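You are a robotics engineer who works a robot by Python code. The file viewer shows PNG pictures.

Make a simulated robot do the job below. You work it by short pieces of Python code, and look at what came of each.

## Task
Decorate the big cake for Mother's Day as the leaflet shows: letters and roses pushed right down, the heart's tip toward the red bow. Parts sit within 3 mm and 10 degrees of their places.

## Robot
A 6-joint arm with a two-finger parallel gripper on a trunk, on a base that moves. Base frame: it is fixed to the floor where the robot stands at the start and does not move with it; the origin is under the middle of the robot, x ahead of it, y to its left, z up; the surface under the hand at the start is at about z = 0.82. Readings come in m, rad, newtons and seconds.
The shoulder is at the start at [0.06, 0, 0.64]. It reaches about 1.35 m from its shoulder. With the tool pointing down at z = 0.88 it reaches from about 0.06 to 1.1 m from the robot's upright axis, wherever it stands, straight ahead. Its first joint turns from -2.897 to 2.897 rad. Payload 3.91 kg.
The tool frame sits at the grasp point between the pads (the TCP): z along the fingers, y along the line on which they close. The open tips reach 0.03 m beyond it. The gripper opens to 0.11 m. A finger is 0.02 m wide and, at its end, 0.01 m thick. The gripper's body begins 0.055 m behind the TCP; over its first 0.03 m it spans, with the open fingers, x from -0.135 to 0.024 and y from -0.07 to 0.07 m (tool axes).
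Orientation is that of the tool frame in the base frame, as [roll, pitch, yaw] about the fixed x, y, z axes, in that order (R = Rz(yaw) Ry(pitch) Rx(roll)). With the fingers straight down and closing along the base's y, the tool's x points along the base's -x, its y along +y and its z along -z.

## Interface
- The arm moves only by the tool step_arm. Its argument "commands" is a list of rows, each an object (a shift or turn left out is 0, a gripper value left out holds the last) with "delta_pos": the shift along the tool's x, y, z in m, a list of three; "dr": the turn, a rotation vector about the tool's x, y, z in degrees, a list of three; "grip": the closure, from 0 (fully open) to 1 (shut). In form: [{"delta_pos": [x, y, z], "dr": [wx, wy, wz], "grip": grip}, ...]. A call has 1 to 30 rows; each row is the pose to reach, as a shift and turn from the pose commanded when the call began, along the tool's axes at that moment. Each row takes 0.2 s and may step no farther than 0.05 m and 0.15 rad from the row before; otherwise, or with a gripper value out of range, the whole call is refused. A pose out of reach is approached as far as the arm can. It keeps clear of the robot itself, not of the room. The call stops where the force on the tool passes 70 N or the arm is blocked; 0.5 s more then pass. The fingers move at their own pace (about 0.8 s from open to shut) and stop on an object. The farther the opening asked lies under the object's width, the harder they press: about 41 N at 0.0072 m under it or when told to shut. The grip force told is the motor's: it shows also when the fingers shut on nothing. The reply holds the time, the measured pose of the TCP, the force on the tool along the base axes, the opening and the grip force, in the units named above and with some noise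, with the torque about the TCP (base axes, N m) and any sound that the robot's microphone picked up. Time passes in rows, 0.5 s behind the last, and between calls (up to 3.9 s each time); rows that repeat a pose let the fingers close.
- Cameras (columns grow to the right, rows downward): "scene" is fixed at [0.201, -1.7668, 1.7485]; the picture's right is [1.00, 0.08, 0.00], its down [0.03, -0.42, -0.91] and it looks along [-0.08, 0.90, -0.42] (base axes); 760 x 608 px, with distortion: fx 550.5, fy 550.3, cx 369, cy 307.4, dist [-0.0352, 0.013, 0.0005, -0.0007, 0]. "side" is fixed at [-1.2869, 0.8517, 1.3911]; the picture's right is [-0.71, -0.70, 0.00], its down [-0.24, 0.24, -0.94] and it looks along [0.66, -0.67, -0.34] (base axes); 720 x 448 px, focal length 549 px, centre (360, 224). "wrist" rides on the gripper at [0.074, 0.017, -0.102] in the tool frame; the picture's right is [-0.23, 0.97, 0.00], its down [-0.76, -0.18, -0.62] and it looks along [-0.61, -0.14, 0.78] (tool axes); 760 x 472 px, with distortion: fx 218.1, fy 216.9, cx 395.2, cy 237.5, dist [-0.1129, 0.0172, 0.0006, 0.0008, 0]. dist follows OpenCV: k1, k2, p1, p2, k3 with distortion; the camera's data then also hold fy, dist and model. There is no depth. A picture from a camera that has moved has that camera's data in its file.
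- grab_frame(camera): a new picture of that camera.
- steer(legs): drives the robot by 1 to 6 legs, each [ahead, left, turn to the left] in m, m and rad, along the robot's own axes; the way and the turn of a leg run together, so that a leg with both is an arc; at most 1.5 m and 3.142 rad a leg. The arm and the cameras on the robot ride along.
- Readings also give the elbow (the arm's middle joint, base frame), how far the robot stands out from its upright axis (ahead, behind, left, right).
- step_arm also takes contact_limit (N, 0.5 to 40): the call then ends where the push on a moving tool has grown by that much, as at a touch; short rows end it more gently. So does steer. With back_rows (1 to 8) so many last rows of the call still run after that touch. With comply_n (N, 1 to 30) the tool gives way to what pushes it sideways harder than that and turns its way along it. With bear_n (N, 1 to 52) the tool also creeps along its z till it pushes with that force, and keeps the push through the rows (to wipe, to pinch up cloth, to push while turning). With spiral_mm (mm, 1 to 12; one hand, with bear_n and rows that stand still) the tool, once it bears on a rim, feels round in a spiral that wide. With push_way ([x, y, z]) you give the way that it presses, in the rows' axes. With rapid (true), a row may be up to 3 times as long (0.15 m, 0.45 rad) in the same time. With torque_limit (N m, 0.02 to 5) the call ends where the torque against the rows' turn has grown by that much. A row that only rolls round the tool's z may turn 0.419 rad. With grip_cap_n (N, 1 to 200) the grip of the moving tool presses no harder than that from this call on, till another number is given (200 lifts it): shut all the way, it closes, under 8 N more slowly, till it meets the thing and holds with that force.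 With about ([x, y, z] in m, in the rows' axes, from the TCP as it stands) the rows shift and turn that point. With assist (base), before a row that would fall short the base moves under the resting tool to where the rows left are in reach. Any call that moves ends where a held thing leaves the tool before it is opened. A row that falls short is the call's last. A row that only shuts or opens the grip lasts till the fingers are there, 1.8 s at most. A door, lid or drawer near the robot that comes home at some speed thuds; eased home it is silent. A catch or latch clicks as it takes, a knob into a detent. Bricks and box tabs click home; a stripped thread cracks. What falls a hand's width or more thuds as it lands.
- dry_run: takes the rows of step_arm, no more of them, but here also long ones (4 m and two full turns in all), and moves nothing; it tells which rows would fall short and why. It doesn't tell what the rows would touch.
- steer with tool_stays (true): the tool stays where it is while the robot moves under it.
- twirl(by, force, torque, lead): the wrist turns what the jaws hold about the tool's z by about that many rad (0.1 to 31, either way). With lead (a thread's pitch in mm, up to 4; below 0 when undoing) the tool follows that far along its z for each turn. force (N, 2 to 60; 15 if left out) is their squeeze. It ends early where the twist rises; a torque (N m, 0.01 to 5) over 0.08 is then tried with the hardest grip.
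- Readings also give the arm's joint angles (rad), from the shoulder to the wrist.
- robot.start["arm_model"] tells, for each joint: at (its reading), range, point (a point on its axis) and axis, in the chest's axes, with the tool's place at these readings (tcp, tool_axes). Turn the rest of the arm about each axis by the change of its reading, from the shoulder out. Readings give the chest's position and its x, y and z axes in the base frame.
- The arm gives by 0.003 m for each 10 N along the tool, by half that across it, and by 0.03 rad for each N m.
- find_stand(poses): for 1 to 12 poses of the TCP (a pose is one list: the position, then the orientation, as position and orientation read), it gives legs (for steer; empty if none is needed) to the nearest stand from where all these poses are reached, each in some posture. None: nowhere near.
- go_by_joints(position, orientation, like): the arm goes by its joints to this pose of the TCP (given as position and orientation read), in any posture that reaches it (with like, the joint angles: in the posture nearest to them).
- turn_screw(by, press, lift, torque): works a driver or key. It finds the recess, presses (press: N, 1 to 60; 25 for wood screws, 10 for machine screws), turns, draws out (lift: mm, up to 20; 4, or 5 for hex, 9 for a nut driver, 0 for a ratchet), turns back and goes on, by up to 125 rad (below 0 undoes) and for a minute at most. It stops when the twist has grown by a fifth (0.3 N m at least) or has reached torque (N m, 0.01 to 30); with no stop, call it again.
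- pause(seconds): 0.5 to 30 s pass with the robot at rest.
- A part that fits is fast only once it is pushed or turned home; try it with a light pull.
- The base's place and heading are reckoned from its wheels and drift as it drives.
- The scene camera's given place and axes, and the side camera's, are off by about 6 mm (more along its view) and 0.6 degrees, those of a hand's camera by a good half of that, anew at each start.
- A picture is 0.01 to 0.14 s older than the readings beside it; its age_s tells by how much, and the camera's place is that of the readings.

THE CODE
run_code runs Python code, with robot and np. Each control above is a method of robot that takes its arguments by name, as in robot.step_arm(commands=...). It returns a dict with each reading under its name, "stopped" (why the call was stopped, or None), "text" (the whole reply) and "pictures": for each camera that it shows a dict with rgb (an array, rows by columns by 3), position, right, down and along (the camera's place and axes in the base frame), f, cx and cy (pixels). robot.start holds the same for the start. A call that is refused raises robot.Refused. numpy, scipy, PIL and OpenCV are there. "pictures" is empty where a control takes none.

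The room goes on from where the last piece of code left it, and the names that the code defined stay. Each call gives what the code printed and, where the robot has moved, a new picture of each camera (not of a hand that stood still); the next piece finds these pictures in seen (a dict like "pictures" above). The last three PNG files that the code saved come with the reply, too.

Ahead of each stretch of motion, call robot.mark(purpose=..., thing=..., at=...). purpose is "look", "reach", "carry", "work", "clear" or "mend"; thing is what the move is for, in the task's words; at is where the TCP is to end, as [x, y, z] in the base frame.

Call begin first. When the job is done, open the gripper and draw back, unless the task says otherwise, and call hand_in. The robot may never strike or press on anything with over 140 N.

Request:
begin()

```text
The code runs in /workdir/runs/start0.
clock: 0.0
position: [0.59, -0.1938, 1.1197]
orientation: [3.141, -0.002, 3.141]
force: [-0.3, 0.2, 0.6]
torque: [-0.04, -0.02, 0.03]
opening: 0.11
grip_force: 0.0
joint angles: [0.351, -0.044, 0.0, 1.531, 0.0, 1.655, -0.351]
elbow: [0.079, -0.0069, 1.2345]
robot x, y, heading: [0.0022, 0.0005, 0.003]
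stands out: [0.729, 0.305, 0.305, 0.305]
chest position: [0.0619, -0.001, 0.6395]
chest axes: [[1.0, 0.0, -0.0027], [0.0, 1.0, 0.0006], [0.0027, -0.0006, 1.0]]
at 0 s; pictures: scene, wrist, side
```

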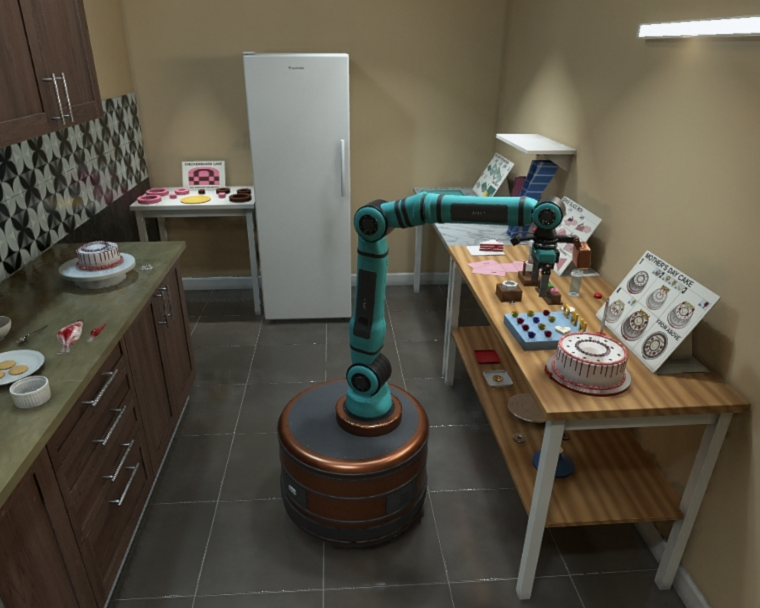

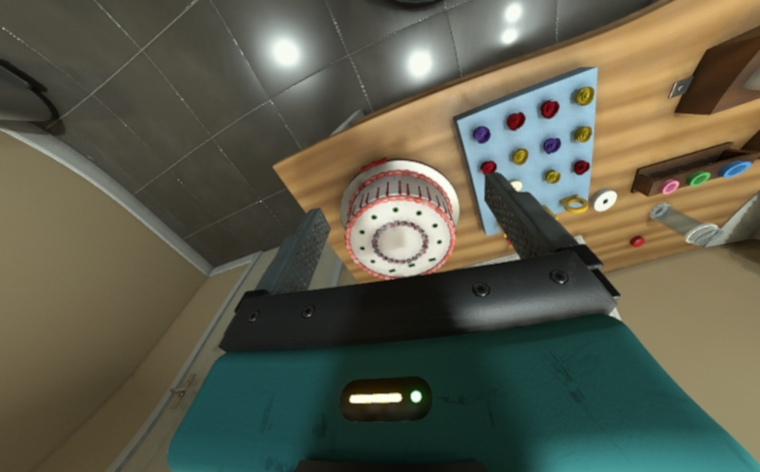

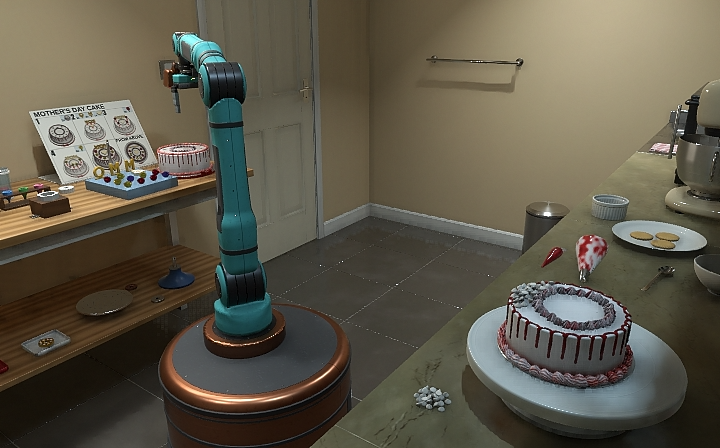

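```python
from PIL import Image
import cv2
print(robot.start.keys())
P=robot.start['pictures']
for k,v in P.items():
    print(k,{a:b for a,b in v.items() if a!='rgb'})
print(robot.start['arm_model'])
def crop(pic,box,s,name):
    im=Image.fromarray(pic['rgb'] if isinstance(pic,dict) else pic).crop(box)
    im=im.resize((int(im.width*s),int(im.height*s)),Image.BICUBIC); im.save(name)
crop(P['scene'],(490,230,740,410),5,'a.png')
crop(P['side'],(10,85,230,215),6,'b.png')
crop(P['wrist'],(320,50,640,300),4,'c.png')
```

```text
dict_keys(['stopped', 'text', 'clock', 'position', 'orientation', 'force', 'torque', 'opening', 'grip_force', 'joint angles', 'elbow', 'robot x, y, heading', 'stands out', 'chest position', 'chest axes', 'pictures', 'arm_model'])
scene {'position': array([ 0.201 , -1.7668,  1.7485]), 'right': array([0.9965, 0.083 , 0.    ]), 'down': array([ 0.0348, -0.4181, -0.9077]), 'along': array([-0.0754,  0.9046, -0.4196]), 'f': 550.5, 'cx': 369.0, 'cy': 307.4, 'fy': 550.3, 'dist': array([-0.0352,  0.013 ,  0.0005, -0.0007,  0.    ]), 'model': 'radial', 'age_s': 0.021}
wrist {'position': array([ 0.5177, -0.1765,  1.2219]), 'right': array([ 2.277e-01,  9.737e-01, -3.000e-04]), 'down': array([ 0.7618, -0.1779,  0.6228]), 'along': array([ 0.6064, -0.1421, -0.7823]), 'f': 218.1, 'cx': 395.2, 'cy': 237.5, 'fy': 216.9, 'dist': array([-0.1129,  0.0172,  0.0006,  0.0008,  0.    ]), 'model': 'radial', 'age_s': 0.052}
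side {'position': array([-1.2869,  0.8517,  1.3911]), 'right': array([-0.715 , -0.6991,  0.    ]), 'down': array([-0.2392,  0.2446, -0.9397]), 'along': array([ 0.657 , -0.6718, -0.3421]), 'f': 549.2, 'cx': 360.0, 'cy': 224.0, 'age_s': 0.047}
{'at': [0.35081, -0.04451, 0.0, 1.53048, 0.00052, 1.65387, -0.35081], 'range': [[-2.86234, 2.86234], [-1.46608, 2.05949], [0.0, 0.0], [0.03491, 2.56563], [-2.86234, 2.86234], [-2.00713, 2.00713], [-3.00197, 3.00197]], 'point': [[-0.0013, 0.0003, -0.1493], [-0.0017, 0.0004, 0.0007], [-0.0096, 0.0032, 0.1783], [0.0153, -0.006, 0.595], [0.1753, -0.0646, 0.6564], [0.5234, -0.192, 0.6889], [0.5237, -0.1921, 0.6189]], 'axis': [[0.0027, -0.0006, -1.0], [0.3437, 0.9391, 0.0003], [0.0, 0.0, 0.0], [0.3437, 0.9391, 0.0003], [0.9355, -0.3424, 0.0874], [0.3437, 0.9391, 0.0008], [0.0044, -0.0007, -1.0]], 'slides': [False, False, False, False, False, False, False], 'tcp': [0.5243, -0.1922, 0.4839], 'tool_axes': [[-1.0, 0.0, -0.0044], [0.0, 1.0, -0.0007], [0.0044, -0.0007, -1.0]]}
at 0 s; pictures: a.png, b.png, c.png
```

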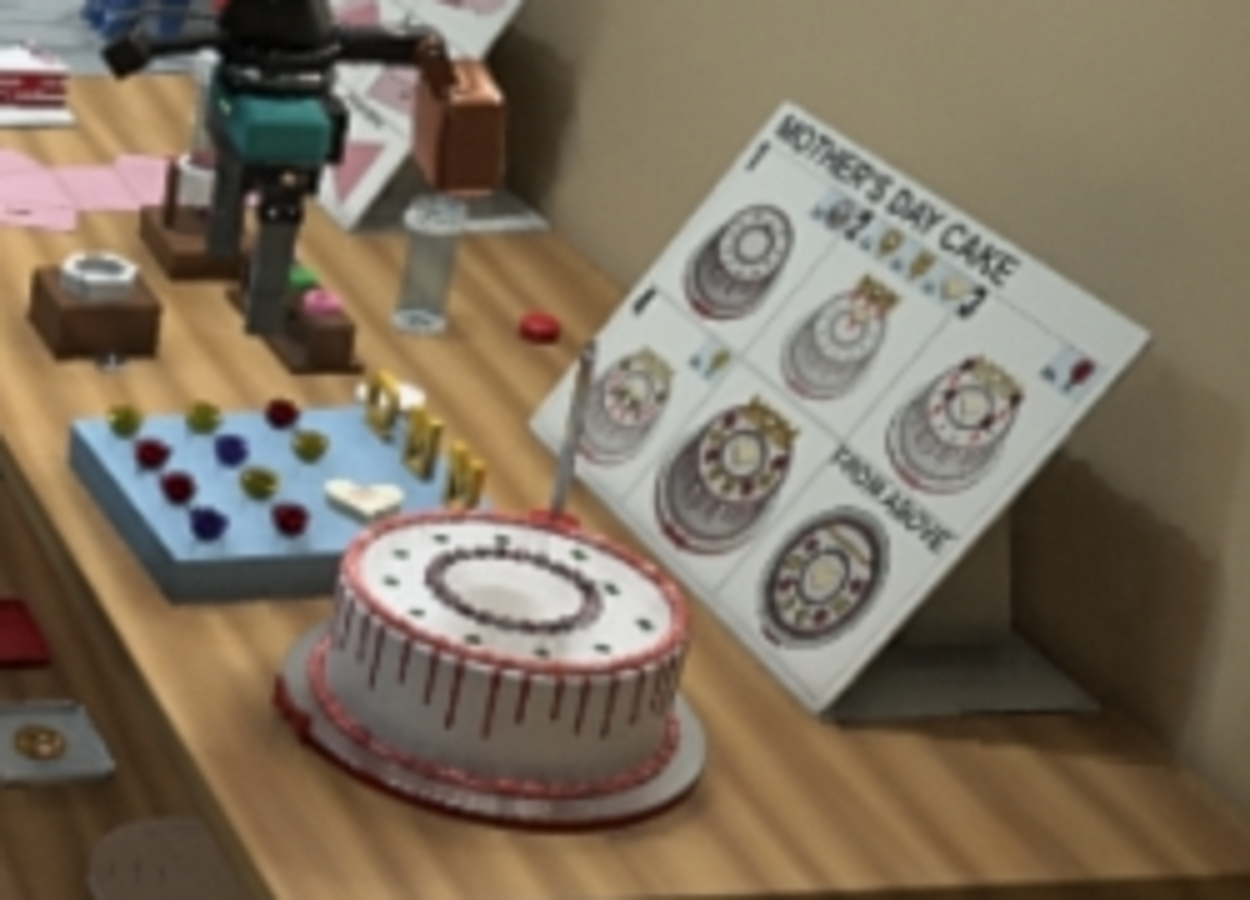

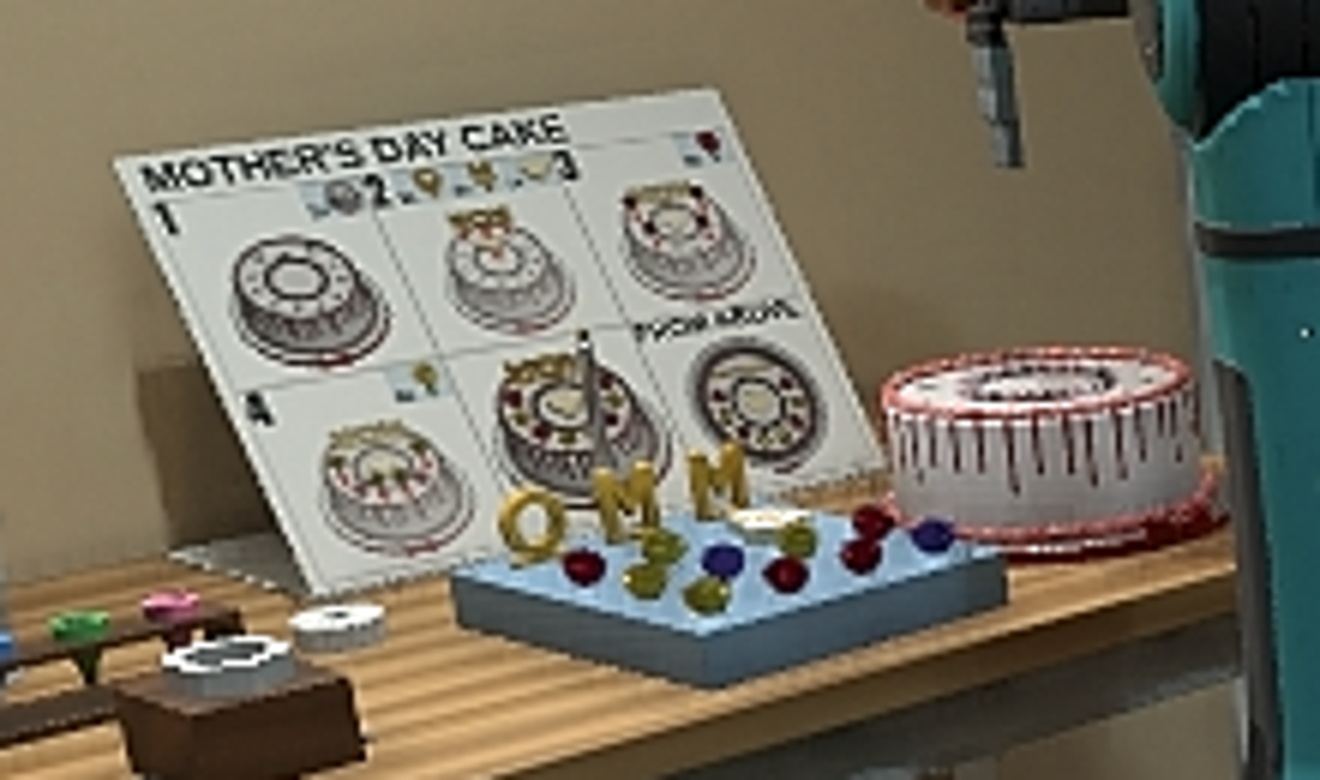

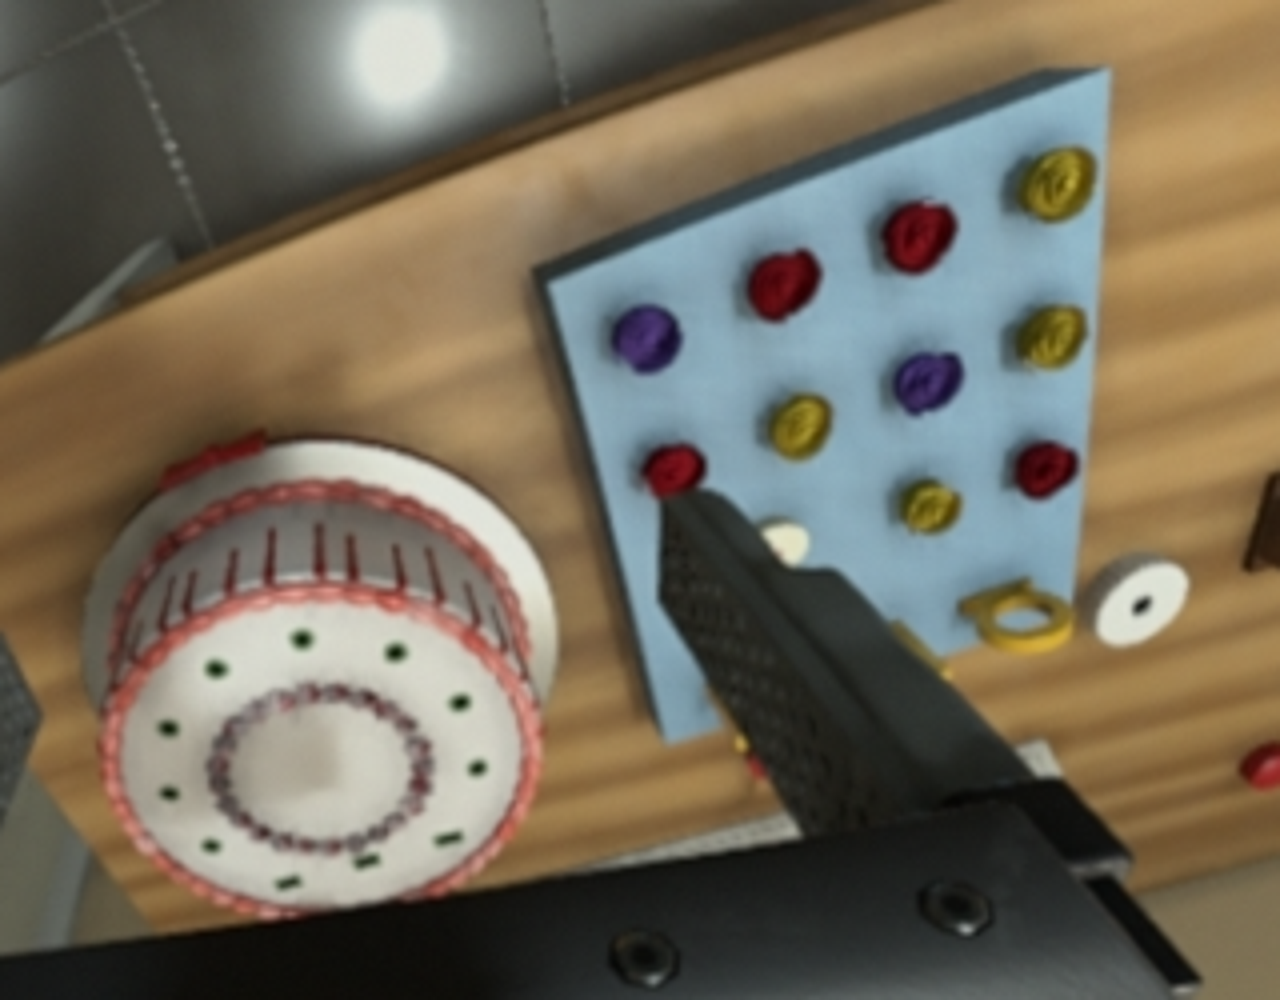

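```python
def avg(cam,n=8):
    fs=[robot.grab_frame(camera=cam) for i in range(n)]
    ps=[f['pictures'][cam] for f in fs]
    p=dict(ps[-1]); p['rgb']=np.mean([q['rgb'].astype(float) for q in ps],0).round().astype(np.uint8)
    for k in ['position','right','down','along']:
        p[k]=np.mean([q[k] for q in ps],0)
    return p
S0=avg('scene'); D0=avg('side'); W0=avg('wrist')
def rect(pic,pts,size,name):
    w,h=size
    H=cv2.getPerspectiveTransform(np.float32(pts),np.float32([[0,0],[w,0],[w,h],[0,h]]))
    im=cv2.warpPerspective(pic['rgb'],H,(w,h),flags=cv2.INTER_LANCZOS4)
    Image.fromarray(im).save(name); return im
sp=np.array([[785,100],[1150,335],[818,715],[530,420]])/5+[490,230]-0.5
rect(S0,sp,(1400,1000),'a.png')
dp=np.array([[112,158],[718,88],[895,480],[315,595]])/6+[10,85]-0.5
rect(D0,dp,(1400,1000),'b.png')
crop(W0,(320,50,640,300),4,'c.png')
r=robot.grab_frame(camera='wrist'); print(r['text'])
```

```text
taken
at 0 s; pictures: a.png, b.png, c.png
```

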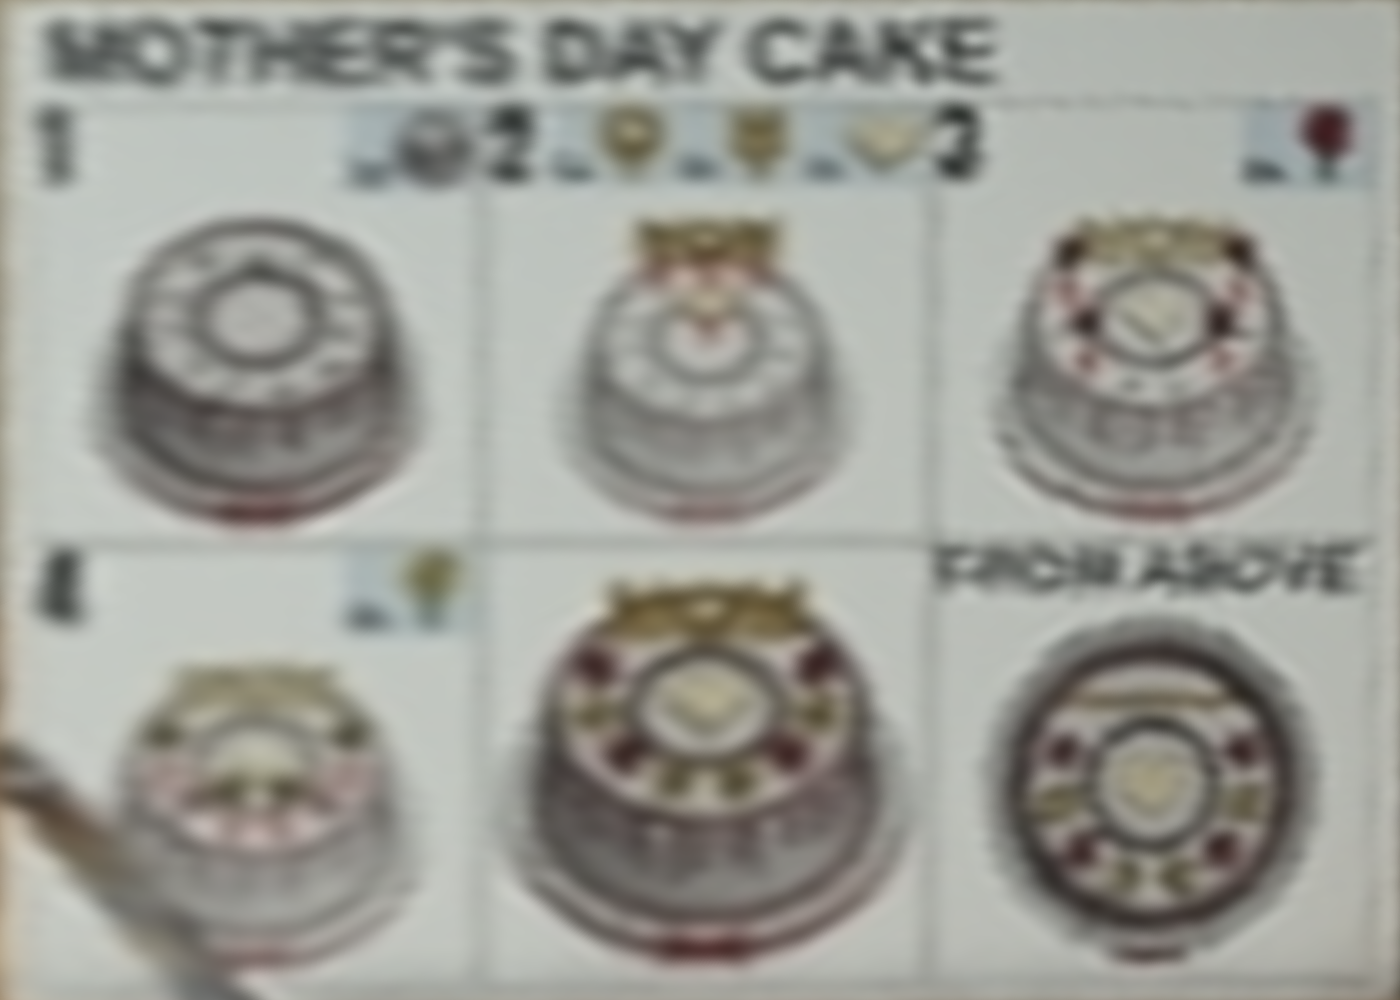

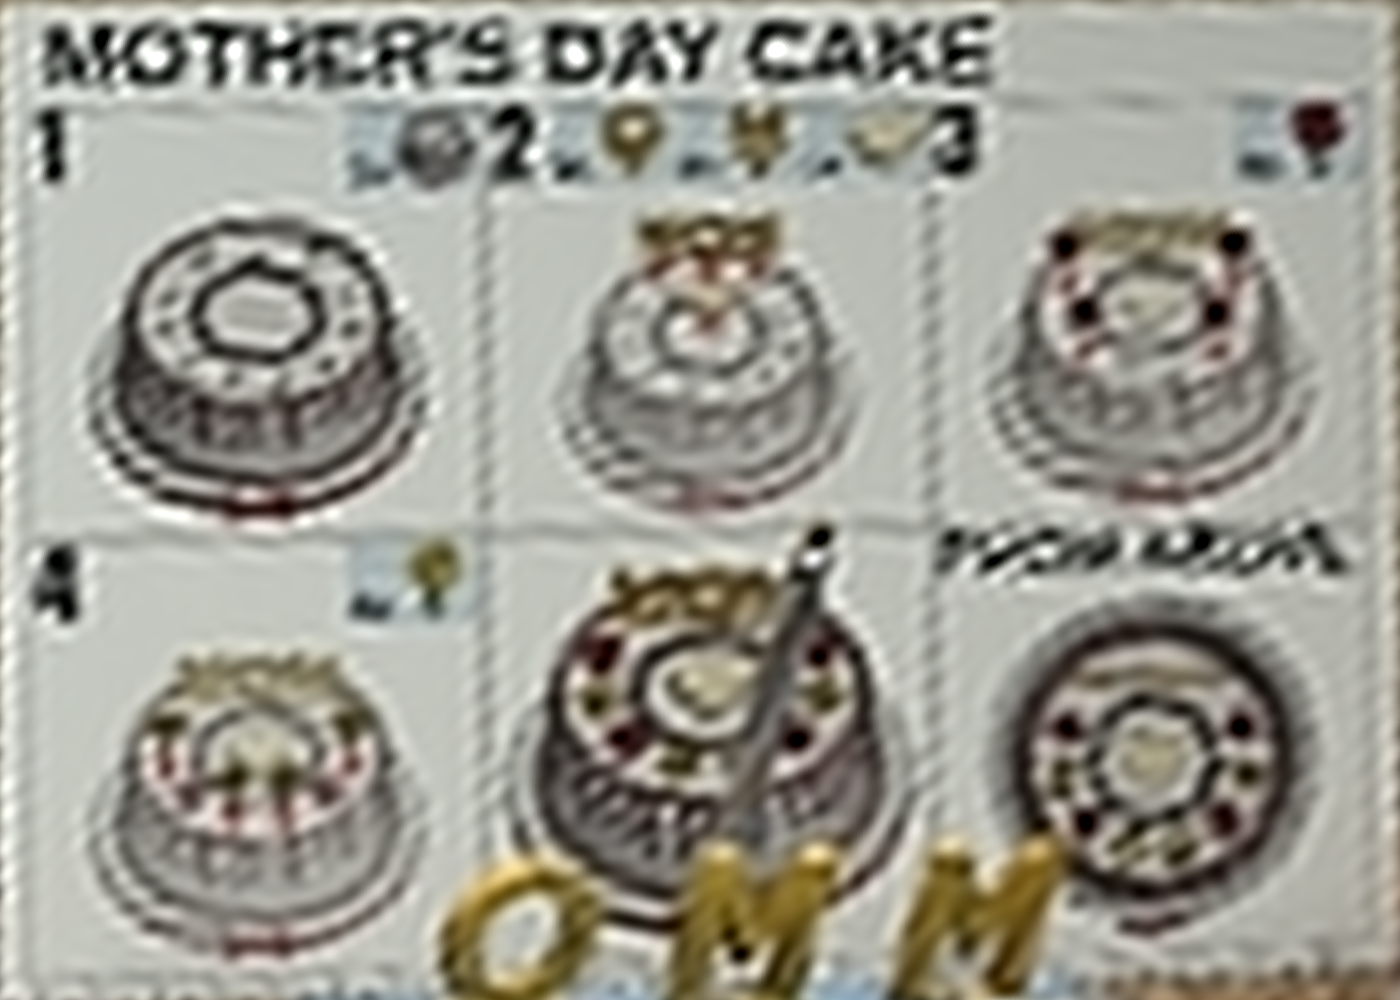

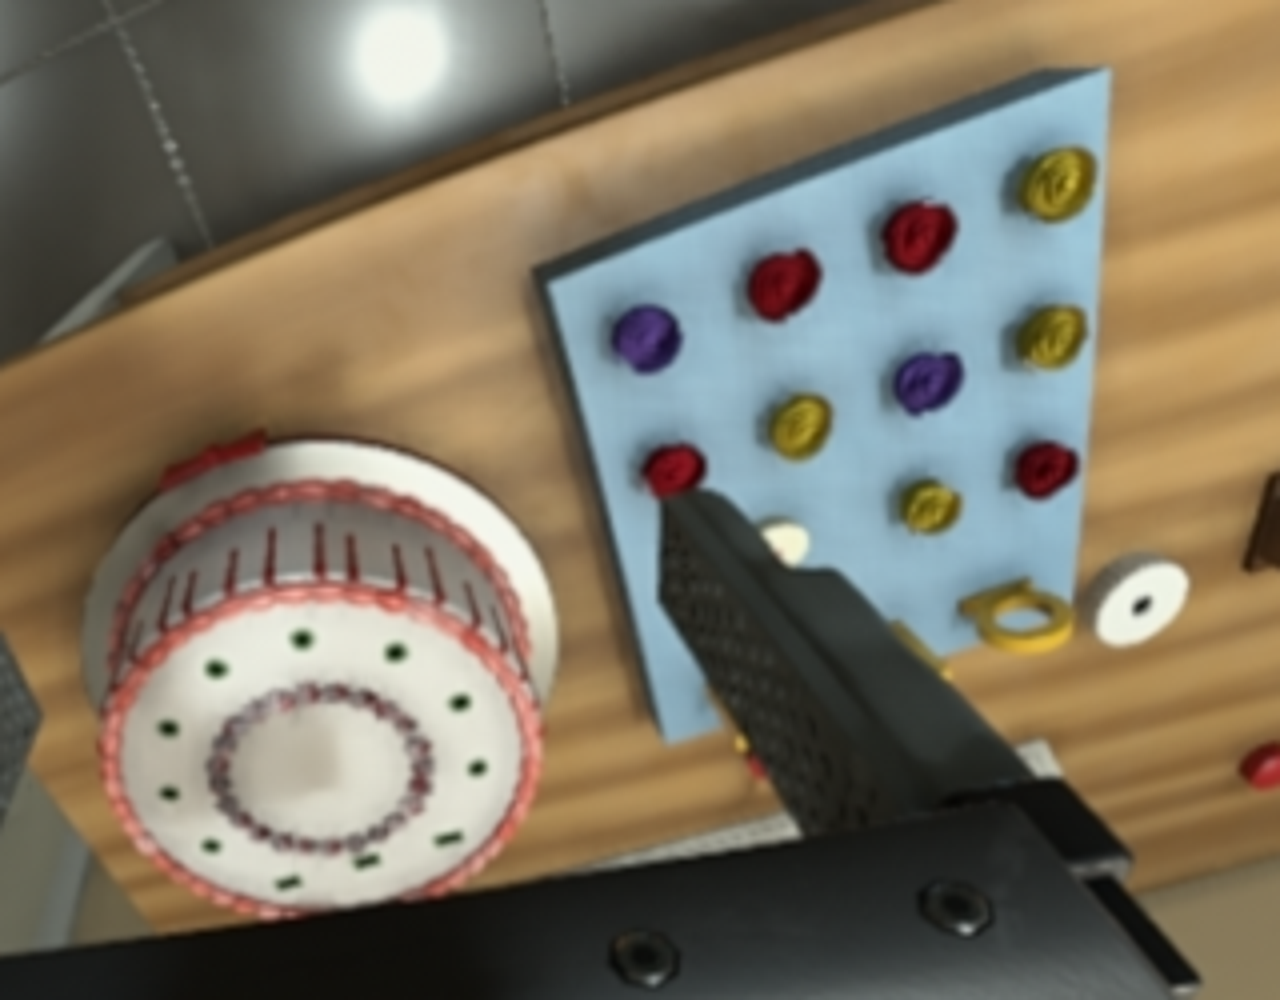

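```python
from scipy.spatial.transform import Rotation as Rot
from scipy.optimize import least_squares
np.set_printoptions(precision=4,suppress=True,linewidth=150)
def KD(p):
    return np.array([[p['f'],0,p['cx']],[0,p.get('fy',p['f']),p['cy']],[0,0,1.]]), np.array(p.get('dist',np.zeros(5)),float)
def RC(p):
    M=np.array([p['right'],p['down'],p['along']]).T
    u,s,v=np.linalg.svd(M); return u@v
def ray(p,uv):
    K,D=KD(p)
    x=cv2.undistortPointsIter(np.array(uv,float).reshape(-1,1,2),K,D,None,None,(3,100,1e-10)).reshape(-1,2)
    d=np.c_[x,np.ones(len(x))]@RC(p).T
    d/=np.linalg.norm(d,axis=1)[:,None]
    return d[0] if np.ndim(uv)==1 else d
def proj(p,X):
    K,D=KD(p); X=np.array(X,float)
    Y=(X.reshape(-1,3)-p['position'])@RC(p)
    u=cv2.projectPoints(Y,np.zeros(3),np.zeros(3),K,D)[0].reshape(-1,2)
    return u[0] if X.ndim==1 else u
def onz(p,uv,z):
    d=ray(p,uv); o=np.array(p['position'])
    t=(z-o[2])/d[...,2]
    return o+d*np.expand_dims(t,-1)
def tri(obs):
    A=np.zeros((3,3));b=np.zeros(3)
    for p,uv in obs:
        d=ray(p,uv);M=np.eye(3)-np.outer(d,d);A+=M;b+=M@p['position']
    X=np.linalg.solve(A,b)
    return X,[np.round(proj(p,X)-uv,1) for p,uv in obs]
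def cz(pt,box,s): return (np.array(pt,float)+0.5)/s+np.array(box[:2])-0.5
s=lambda *pt: cz(pt,(490,230),5)
d=lambda *pt: cz(pt,(10,85),6)
w=lambda *pt: cz(pt,(320,50),4)
for n,o in {
 'Y corner':[(S0,s(124,420)),(D0,d(706,595)),(W0,w(1058,183))],
 'purple':[(S0,s(208,522)),(D0,d(935,535)),(W0,w(646,339))],
 'red far':[(S0,s(282,413)),(D0,d(584,567)),(W0,w(1046,468))],
 'red near':[(S0,s(290,518)),(D0,d(872,520)),(W0,w(675,470))],
 'tray c1':[(S0,s(72,424)),(D0,d(706,636)),(W0,w(1110,68))],
 'tray c2':[(S0,s(177,560)),(D0,d(1005,560)),(W0,w(548,286))],
 'O':[(S0,s(383,403)),(D0,d(532,522)),(W0,w(1025,615))],
 'M1':[(S0,s(424,440)),(D0,d(625,498))],
 'M2':[(S0,s(466,476)),(D0,d(718,480))],
 'heart':[(S0,s(364,495)),(D0,d(770,517))],
 'rodtop':[(S0,s(590,343)),(D0,d(584,333))],
 'cake':[(S0,s(513,592)),(D0,d(1040,382)),(W0,w(320,768))],
 'lf tl':[(S0,s(785,100)),(D0,d(112,158))],
 'lf tr':[(S0,s(1150,335)),(D0,d(718,88))],
 'lf bl':[(S0,s(530,420)),(D0,d(315,595))],
 'lf br':[(S0,s(818,715)),(D0,d(895,480))],
 'disc':[(S0,s(395,392)),(D0,d(338,617)),(W0,w(1141,605))],
}.items(): print(n,*tri(o))
crop(S0,(495,295,635,400),9,'a.png')
crop(D0,(75,135,220,205),9,'b.png')
crop(S0,(490,190,610,310),8,'c.png')
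```

```text
Y corner [0.5863 0.0979 0.8717] [array([0.6, 1.8]), array([-0.2, -1.2]), array([ 3.5, -2.7])]
purple [ 0.6181 -0.0613  0.8723] [array([0.5, 1.7]), array([-0. , -1.2]), array([ 2.5, -2. ])]
red far [0.7052 0.1201 0.8712] [array([0.4, 1.9]), array([-0.3, -1.4]), array([ 2.6, -1.5])]
red near [ 0.6755 -0.0498  0.8727] [array([0.4, 1.4]), array([ 0.3, -1. ]), array([ 2.6, -1.1])]
tray c1 [0.5517 0.1171 0.8586] [array([0.4, 1.7]), array([-0.8, -1.3]), array([ 2.2, -3.1])]
tray c2 [ 0.5939 -0.0929  0.8566] [array([0.6, 2.2]), array([-0.1, -1.7]), array([ 2.9, -2.8])]
O [0.7763 0.1193 0.8841] [array([0.2, 1.6]), array([ 0. , -0.9]), array([ 2.4, -0.4])]
M1 [0.7887 0.059  0.886 ] [array([-0.4,  0.9]), array([-0.6, -0.8])]
M2 [ 0.8006 -0.0044  0.8866] [array([-0.7,  1.6]), array([-0.9, -1.4])]
heart [ 0.7328 -0.0065  0.8721] [array([-0.5,  1.1]), array([-0.7, -0.9])]
rodtop [0.882  0.0332 0.9754] [array([-0.6,  1.4]), array([-0.8, -1.3])]
cake [ 0.7681 -0.2231  0.9175] [array([-0.4,  0.8]), array([ 0.6, -0.3]), array([2., 1.])]
lf tl [1.0651 0.2337 1.0899] [array([-0.5,  1.6]), array([-0.8, -1.6])]
lf tr [ 1.1305 -0.1832  1.0872] [array([-0.4,  1.1]), array([-0.4, -0.8])]
lf bl [0.9148 0.2109 0.8316] [array([-0.7,  1.7]), array([-1.1, -1.6])]
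lf br [ 0.9795 -0.2049  0.8218] [array([-1.1,  2.2]), array([-1. , -1.5])]
disc [0.8166 0.2274 0.8409] [array([-0.1,  2.4]), array([-0.6, -1.7]), array([ 2.5, -0.4])]
at 0 s; pictures: a.png, b.png, c.png
```

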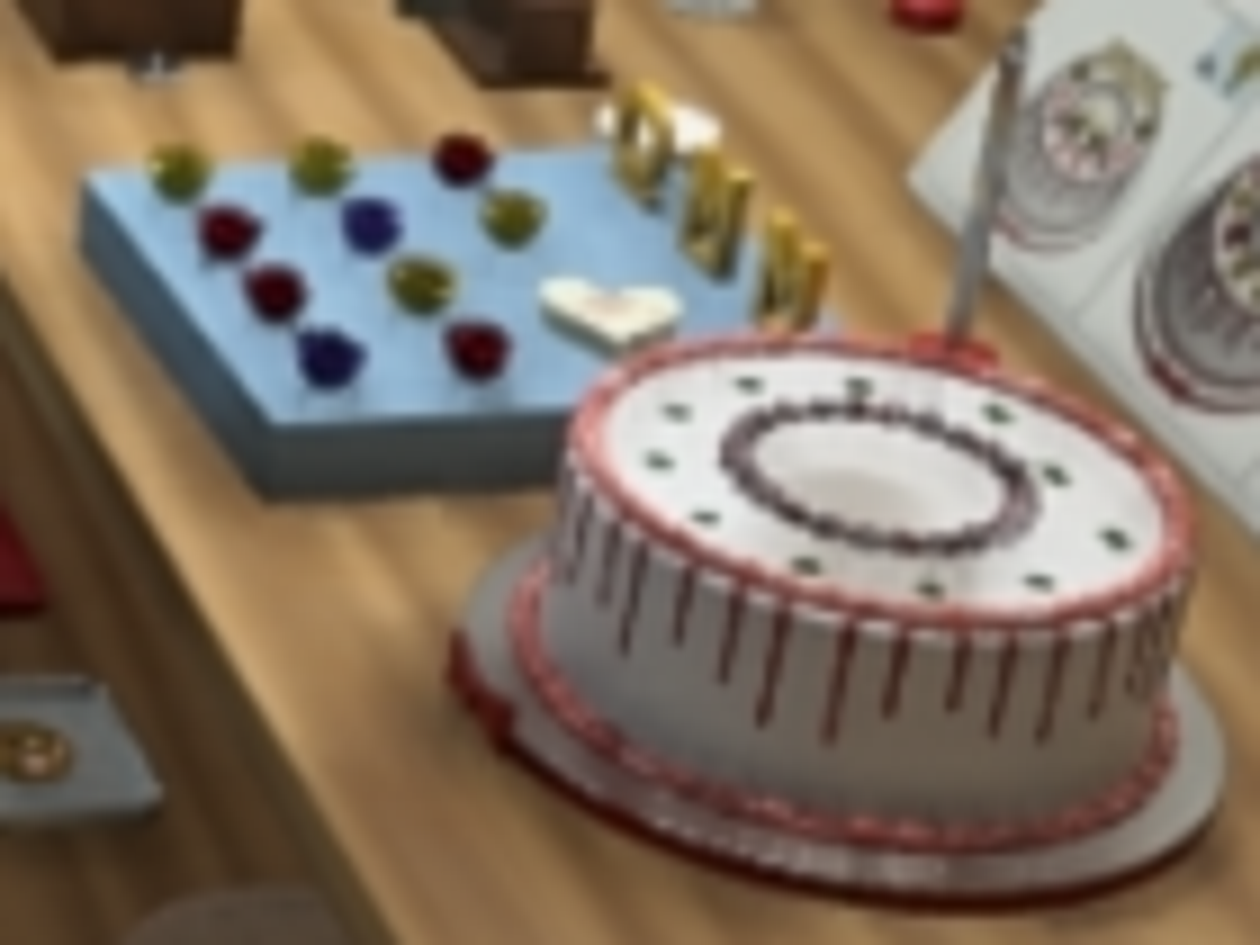

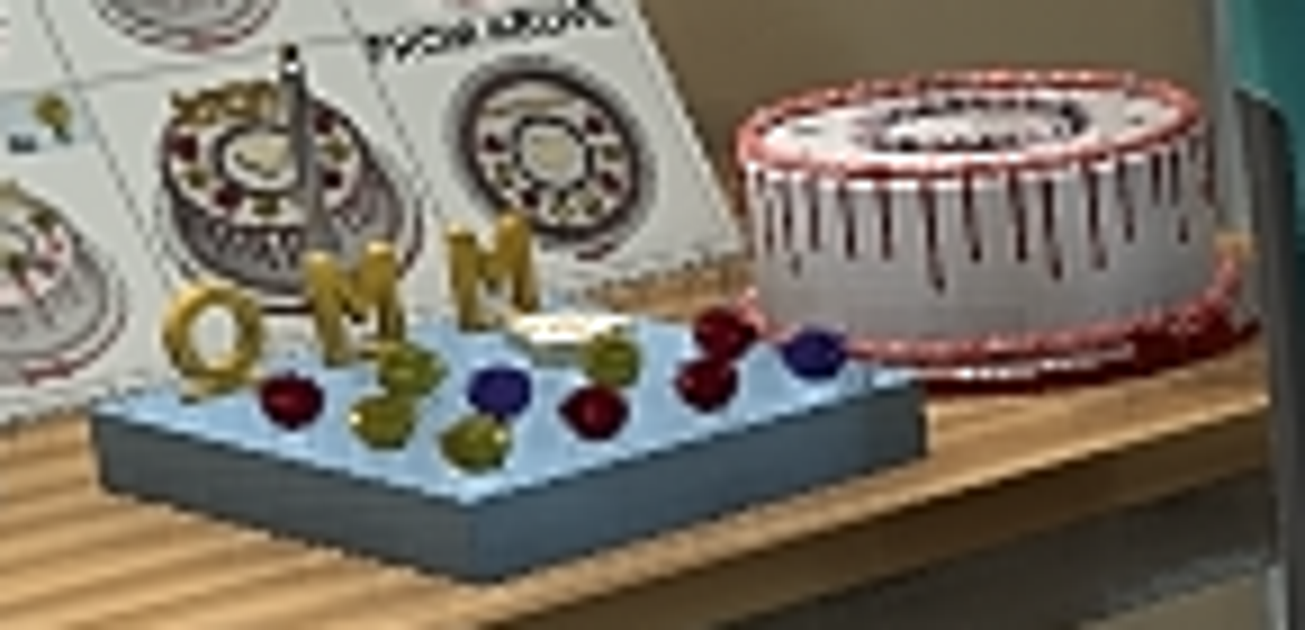

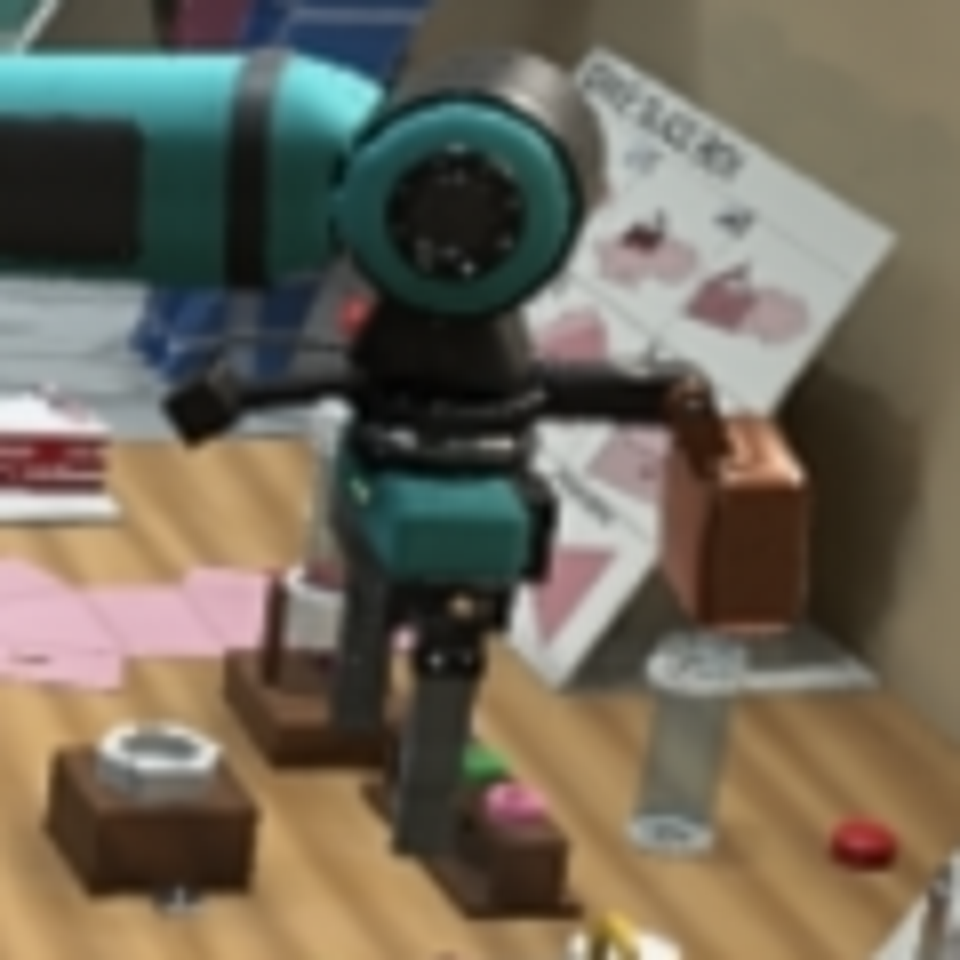

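```python
fs=[robot.grab_frame(camera='wrist') for i in range(5)]
print(fs[0].keys())
for f in fs: print(f['pictures']['wrist']['position'],f['pictures']['wrist']['along'],f.get('position'),f.get('orientation'))
def blob(p,uv,r=4):
    # darkness-weighted centroid (red channel) of a dark mark
    im=p['rgb'][...,0].astype(float); u,v=uv
    for it in range(4):
        x0,y0=int(round(u)),int(round(v)); R=int(np.ceil(r))+1
        yy,xx=np.mgrid[y0-R:y0+R+1,x0-R:x0+R+1]
        a=im[y0-R:y0+R+1,x0-R:x0+R+1]; m=(xx-u)**2+(yy-v)**2<=r*r
        bg=np.percentile(a,75); lo=a[m].min()
        wt=np.clip((bg-a)/(bg-lo)-0.3,0,None)*m
        u,v=(wt*xx).sum()/wt.sum(),(wt*yy).sum()/wt.sum()
    return np.array([u,v])
mk0=[w(478,768),w(460,702),w(396,652),w(302,638),w(217,668),w(168,728),w(169,793),w(211,846),w(449,838),w(367,862),w(288,883)]
mk0=np.array([blob(W0,m,3.5) for m in mk0])
MK=onz(W0,mk0,0.915); print(MK)
print(np.linalg.norm(np.diff(MK,axis=0),axis=1))
print('bow',onz(W0,w(214,457),0.83))
dd=MK[8]-MK[10]; print(np.degrees(np.arctan2(dd[1],dd[0])))
# hand size
s2=lambda *pt: cz(pt,(490,190),8)
def onplane(p,uv,ax,val):
    d=ray(p,uv);o=p['position'];return o+d*(val-o[ax])/d[ax]
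p0=np.array(robot.start['position'])
for n,uv in {'fingerR tip1':(486,174),'fingerR tip2':(497,173),'fingerL tip1':(320,208),'fingerL tip2':(310,210),'railL':(221,347),'railR':(617,303),'railL2':(237,305),'railR2':(573,251),'tealL':(171,445),'tealL2':(218,358),'tealR':(622,322),'tealR2':(759,460)}.items():
    print(n,[ (onplane(W0,np.array(uv,float),0,p0[0]-x)-p0) for x in ([0.01] if 'finger' in n else [0.015,0.024,0.03])])
crop(D0,(145,20,235,125),9,'a.png')
Image.fromarray(W0['rgb']).resize((1520,944),Image.BICUBIC).save('b.png')
```

```text
dict_keys(['stopped', 'text', 'taken', 'pictures'])
[ 0.5177 -0.1765  1.2219] [ 0.6064 -0.1421 -0.7823] None None
[ 0.5177 -0.1765  1.2219] [ 0.6064 -0.1421 -0.7823] None None
[ 0.5177 -0.1765  1.2219] [ 0.6064 -0.1421 -0.7823] None None
[ 0.5177 -0.1765  1.2219] [ 0.6064 -0.1421 -0.7823] None None
[ 0.5177 -0.1765  1.2219] [ 0.6064 -0.1421 -0.7823] None None
[[ 0.7832 -0.1564  0.915 ]
 [ 0.7446 -0.1598  0.915 ]
 [ 0.713  -0.1828  0.915 ]
 [ 0.6982 -0.219   0.915 ]
 [ 0.704  -0.2574  0.915 ]
 [ 0.7291 -0.2869  0.915 ]
 [ 0.7659 -0.2988  0.915 ]
 [ 0.8035 -0.2897  0.915 ]
 [ 0.8253 -0.1748  0.915 ]
 [ 0.8307 -0.2174  0.915 ]
 [ 0.8381 -0.259   0.915 ]]
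[0.0388 0.0391 0.0391 0.0388 0.0388 0.0386 0.0386 0.117  0.043  0.0422]
bow [ 0.6437 -0.2476  0.83  ]
98.64104367974281
fingerR tip1 [array([-0.01  ,  0.0605, -0.0253])]
fingerR tip2 [array([-0.01  ,  0.0669, -0.0239])]
fingerL tip1 [array([-0.01  , -0.0506, -0.0263])]
fingerL tip2 [array([-0.01  , -0.0585, -0.0267])]
railL [array([-0.015 , -0.0593,  0.0725]), array([-0.024 , -0.0473,  0.0772]), array([-0.03  , -0.0393,  0.0803])]
railR [array([-0.015 ,  0.0642,  0.0735]), array([-0.024 ,  0.0569,  0.078 ]), array([-0.03 ,  0.052,  0.081])]
railL2 [array([-0.015 , -0.0636,  0.0542]), array([-0.024 , -0.0509,  0.0617]), array([-0.03  , -0.0424,  0.0667])]
railR2 [array([-0.015 ,  0.0644,  0.0527]), array([-0.024 ,  0.057 ,  0.0605]), array([-0.03  ,  0.052 ,  0.0657])]
tealL [array([-0.015 , -0.0575,  0.0997]), array([-0.024 , -0.0457,  0.1001]), array([-0.03  , -0.0379,  0.1004])]
tealL2 [array([-0.015 , -0.0579,  0.0765]), array([-0.024 , -0.0461,  0.0805]), array([-0.03  , -0.0382,  0.0832])]
tealR [array([-0.015 ,  0.0618,  0.0787]), array([-0.024 ,  0.0548,  0.0824]), array([-0.03  ,  0.0501,  0.0848])]
tealR2 [array([-0.015 ,  0.062 ,  0.1007]), array([-0.024 ,  0.0549,  0.1009]), array([-0.03  ,  0.0503,  0.1011])]
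at 0 s; pictures: a.png, b.png
```

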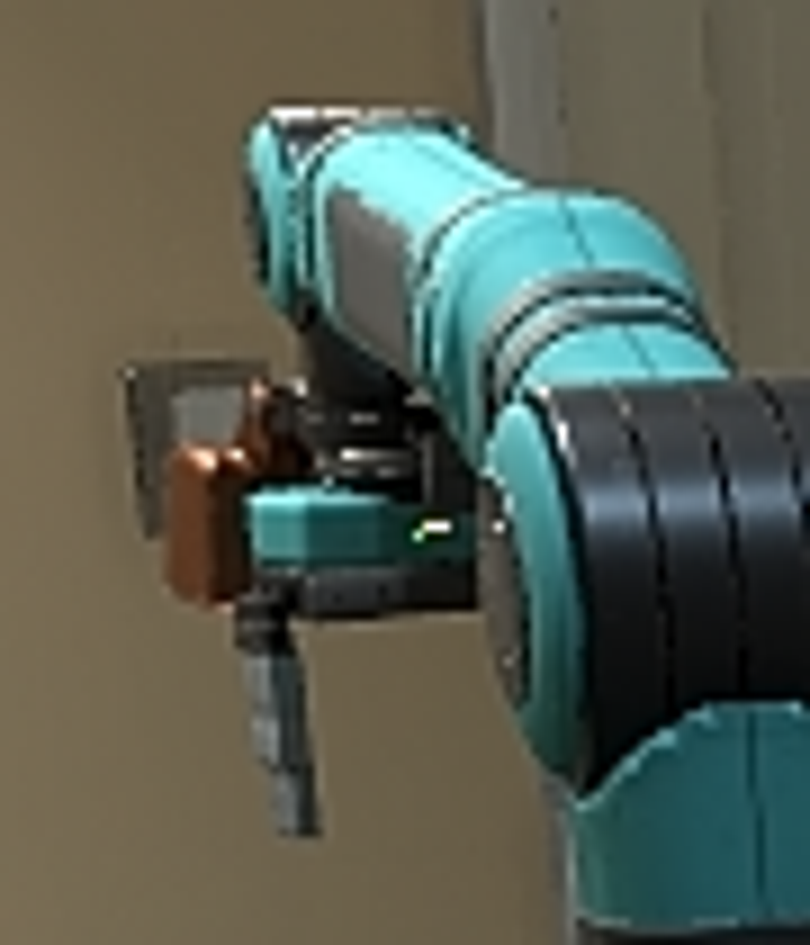

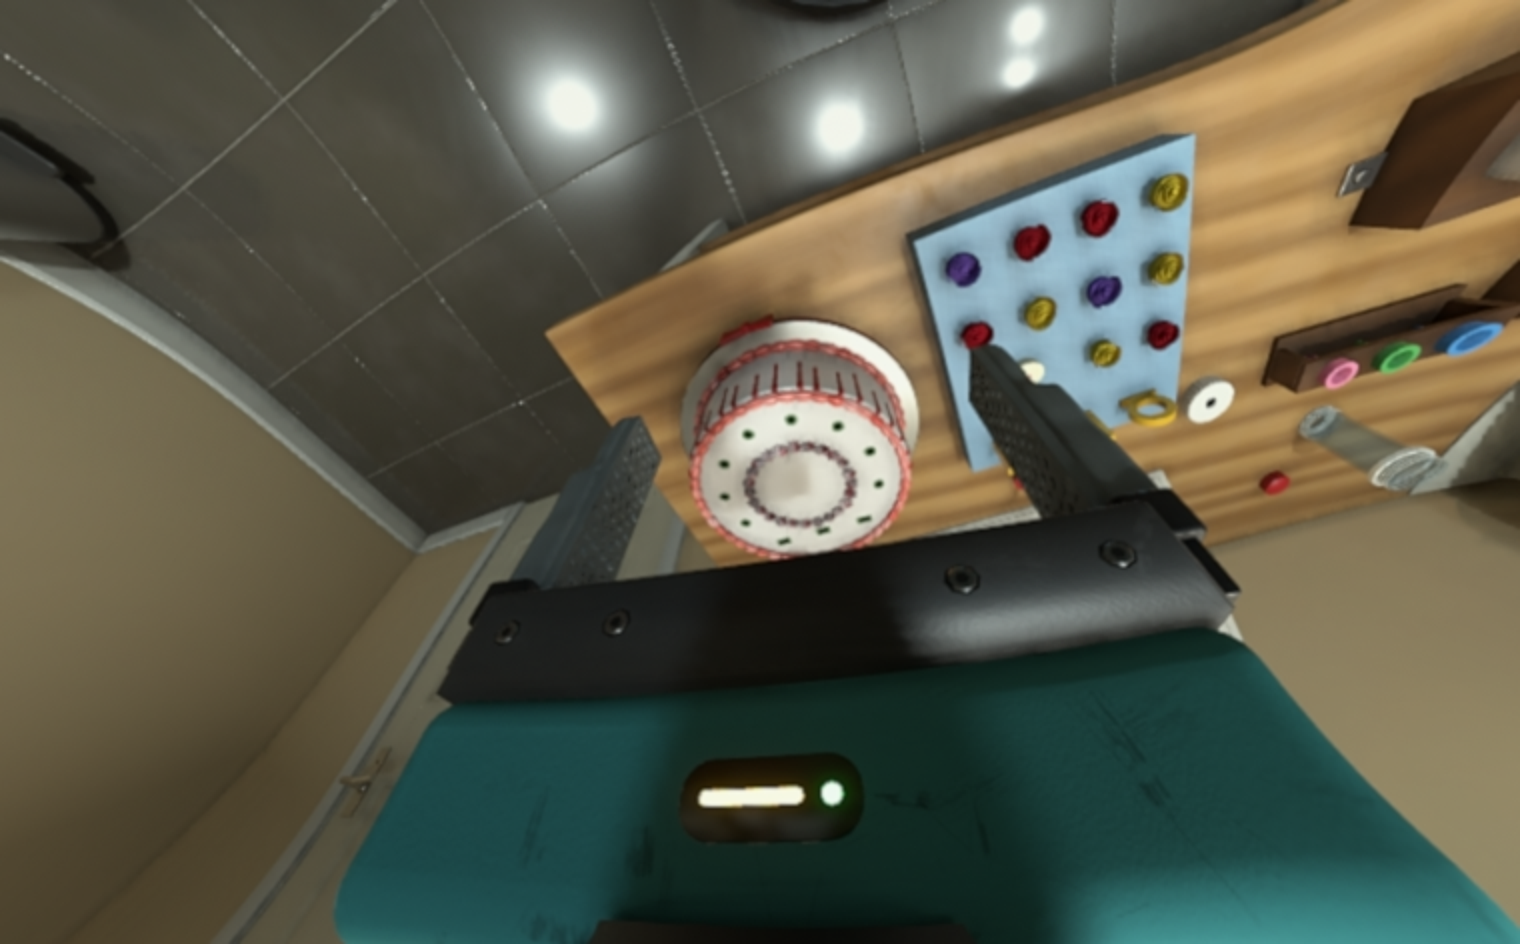

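```python
from scipy.interpolate import PchipInterpolator
R0=np.diag([-1.,1,-1])
def Rpsi(psi): return Rot.from_euler('z',psi,degrees=True).as_matrix()@R0
def pose(r): return np.array(r['position'],float),Rot.from_euler('xyz',r['orientation']).as_matrix()
def psi_of(R): return np.degrees(np.arctan2(-R[1,0],-R[0,0]))
last=robot.start
VIEWS=[dict(r=robot.start,w=W0,s=S0,d=D0)]
GRIP=[0.0]
def g_of(op): return float(np.clip(1-op/0.11,0,1))
def rows_to(poses,grips=None,base=None):
    p,R=base if base is not None else pose(last); rows=[]
    for i,(q,Q) in enumerate(poses):
        row={'delta_pos':(R.T@(q-p)).tolist(),'dr':np.degrees(Rot.from_matrix(R.T@Q).as_rotvec()).tolist()}
        if grips is not None and grips[i] is not None: row['grip']=grips[i]
        rows.append(row)
    return rows
def path(wps,vmax=0.04,wmax=0.125,nmin=3):
    # wps: list of (pos,R); smooth, eased path from the present pose
    p,R=pose(last)
    Ps=np.array([p]+[np.array(a,float) for a,b in wps])
    rv=np.array([np.zeros(3)]+[Rot.from_matrix(b@R.T).as_rotvec() for a,b in wps])
    seg=np.maximum(np.linalg.norm(np.diff(Ps,axis=0),axis=1)/vmax,np.linalg.norm(np.diff(rv,axis=0),axis=1)/wmax)+1e-6
    t=np.r_[0,np.cumsum(seg)]
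    f=PchipInterpolator(t,np.c_[Ps,rv]); tt=np.linspace(0,t[-1],600); Y=f(tt)
    c=np.r_[0,np.cumsum(np.maximum(np.linalg.norm(np.diff(Y[:,:3],axis=0),axis=1)/vmax,np.linalg.norm(np.diff(Y[:,3:],axis=0),axis=1)/wmax)+1e-9)]
    n=nmin
    while True:
        k=np.arange(n); v=np.minimum(1,np.minimum(k+0.8,n-k-0.2)/2.5)
        if v.sum()>=c[-1]: break
        n+=1
    Y=f(np.interp(np.cumsum(v)/v.sum()*c[-1],c,tt))
    return [(y[:3],Rot.from_rotvec(y[3:]).as_matrix()@R) for y in Y]
def report(r):
    p,R=pose(r)
    print('t',r['clock'],'p',p,'psi %.2f'%psi_of(R),'z',R[:2,2],'F',r['force'],'T',r['torque'],'op',r['opening'],'gf',r['grip_force'],'stop',r['stopped'])
def run(rows,**kw):
    global last
    last=robot.step_arm(commands=rows,**kw); report(last); return last
def move(wps,op=None,vmax=0.04,wmax=0.125,nmin=3,gstart=0,**kw):
    ps=path(wps,vmax,wmax,nmin)
    gr=None
    if op is not None: gr=[g_of(op) if i>=gstart else None for i in range(len(ps))]
    return run(rows_to(ps,gr),**kw)
def snap(n=4,fixed=True):
    v=dict(r=last,w=avg('wrist',n))
    if fixed: v['s']=avg('scene',n); v['d']=avg('side',n)
    VIEWS.append(v); print('view',len(VIEWS)-1); return v
robot.mark(purpose='reach',thing='letter O',at=[0.776,0.119,0.915])
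r=move([([0.72,-0.10,1.05],Rpsi(55))],op=0.04)
print(r['text'])
v=snap(); crop(v['w'],(150,0,700,330),2.6,'a.png')
```

```text
t 3.4 p [ 0.7204 -0.0992  1.0502] psi 54.58 z [-0.0016 -0.0013] F [0.3, 0.0, 1.0] T [0.0, 0.01, 0.01] op 0.0397 gf 0.1 stop None
clock: 3.4
position: [0.7204, -0.0992, 1.0502]
orientation: [3.141, -0.002, -2.189]
force: [0.3, 0.0, 1.0]
torque: [0.0, 0.01, 0.01]
opening: 0.0397
grip_force: 0.1
joint angles: [0.148, 0.117, 0.0, 1.473, -0.002, 1.55, -1.105]
elbow: [0.1728, -0.0149, 1.2243]
joints allow a turn about the tool's z of: [4.014, -1.745]
robot x, y, heading: [0.0022, 0.0005, 0.003]
stands out: [0.823, 0.305, 0.305, 0.305]
chest position: [0.0624, 0.0002, 0.6399]
chest axes: [[1.0, 0.0, -0.0035], [0.0, 1.0, 0.0004], [0.0035, -0.0004, 1.0]]
view 1
at 3 s; pictures: scene, wrist, side, a.png
```

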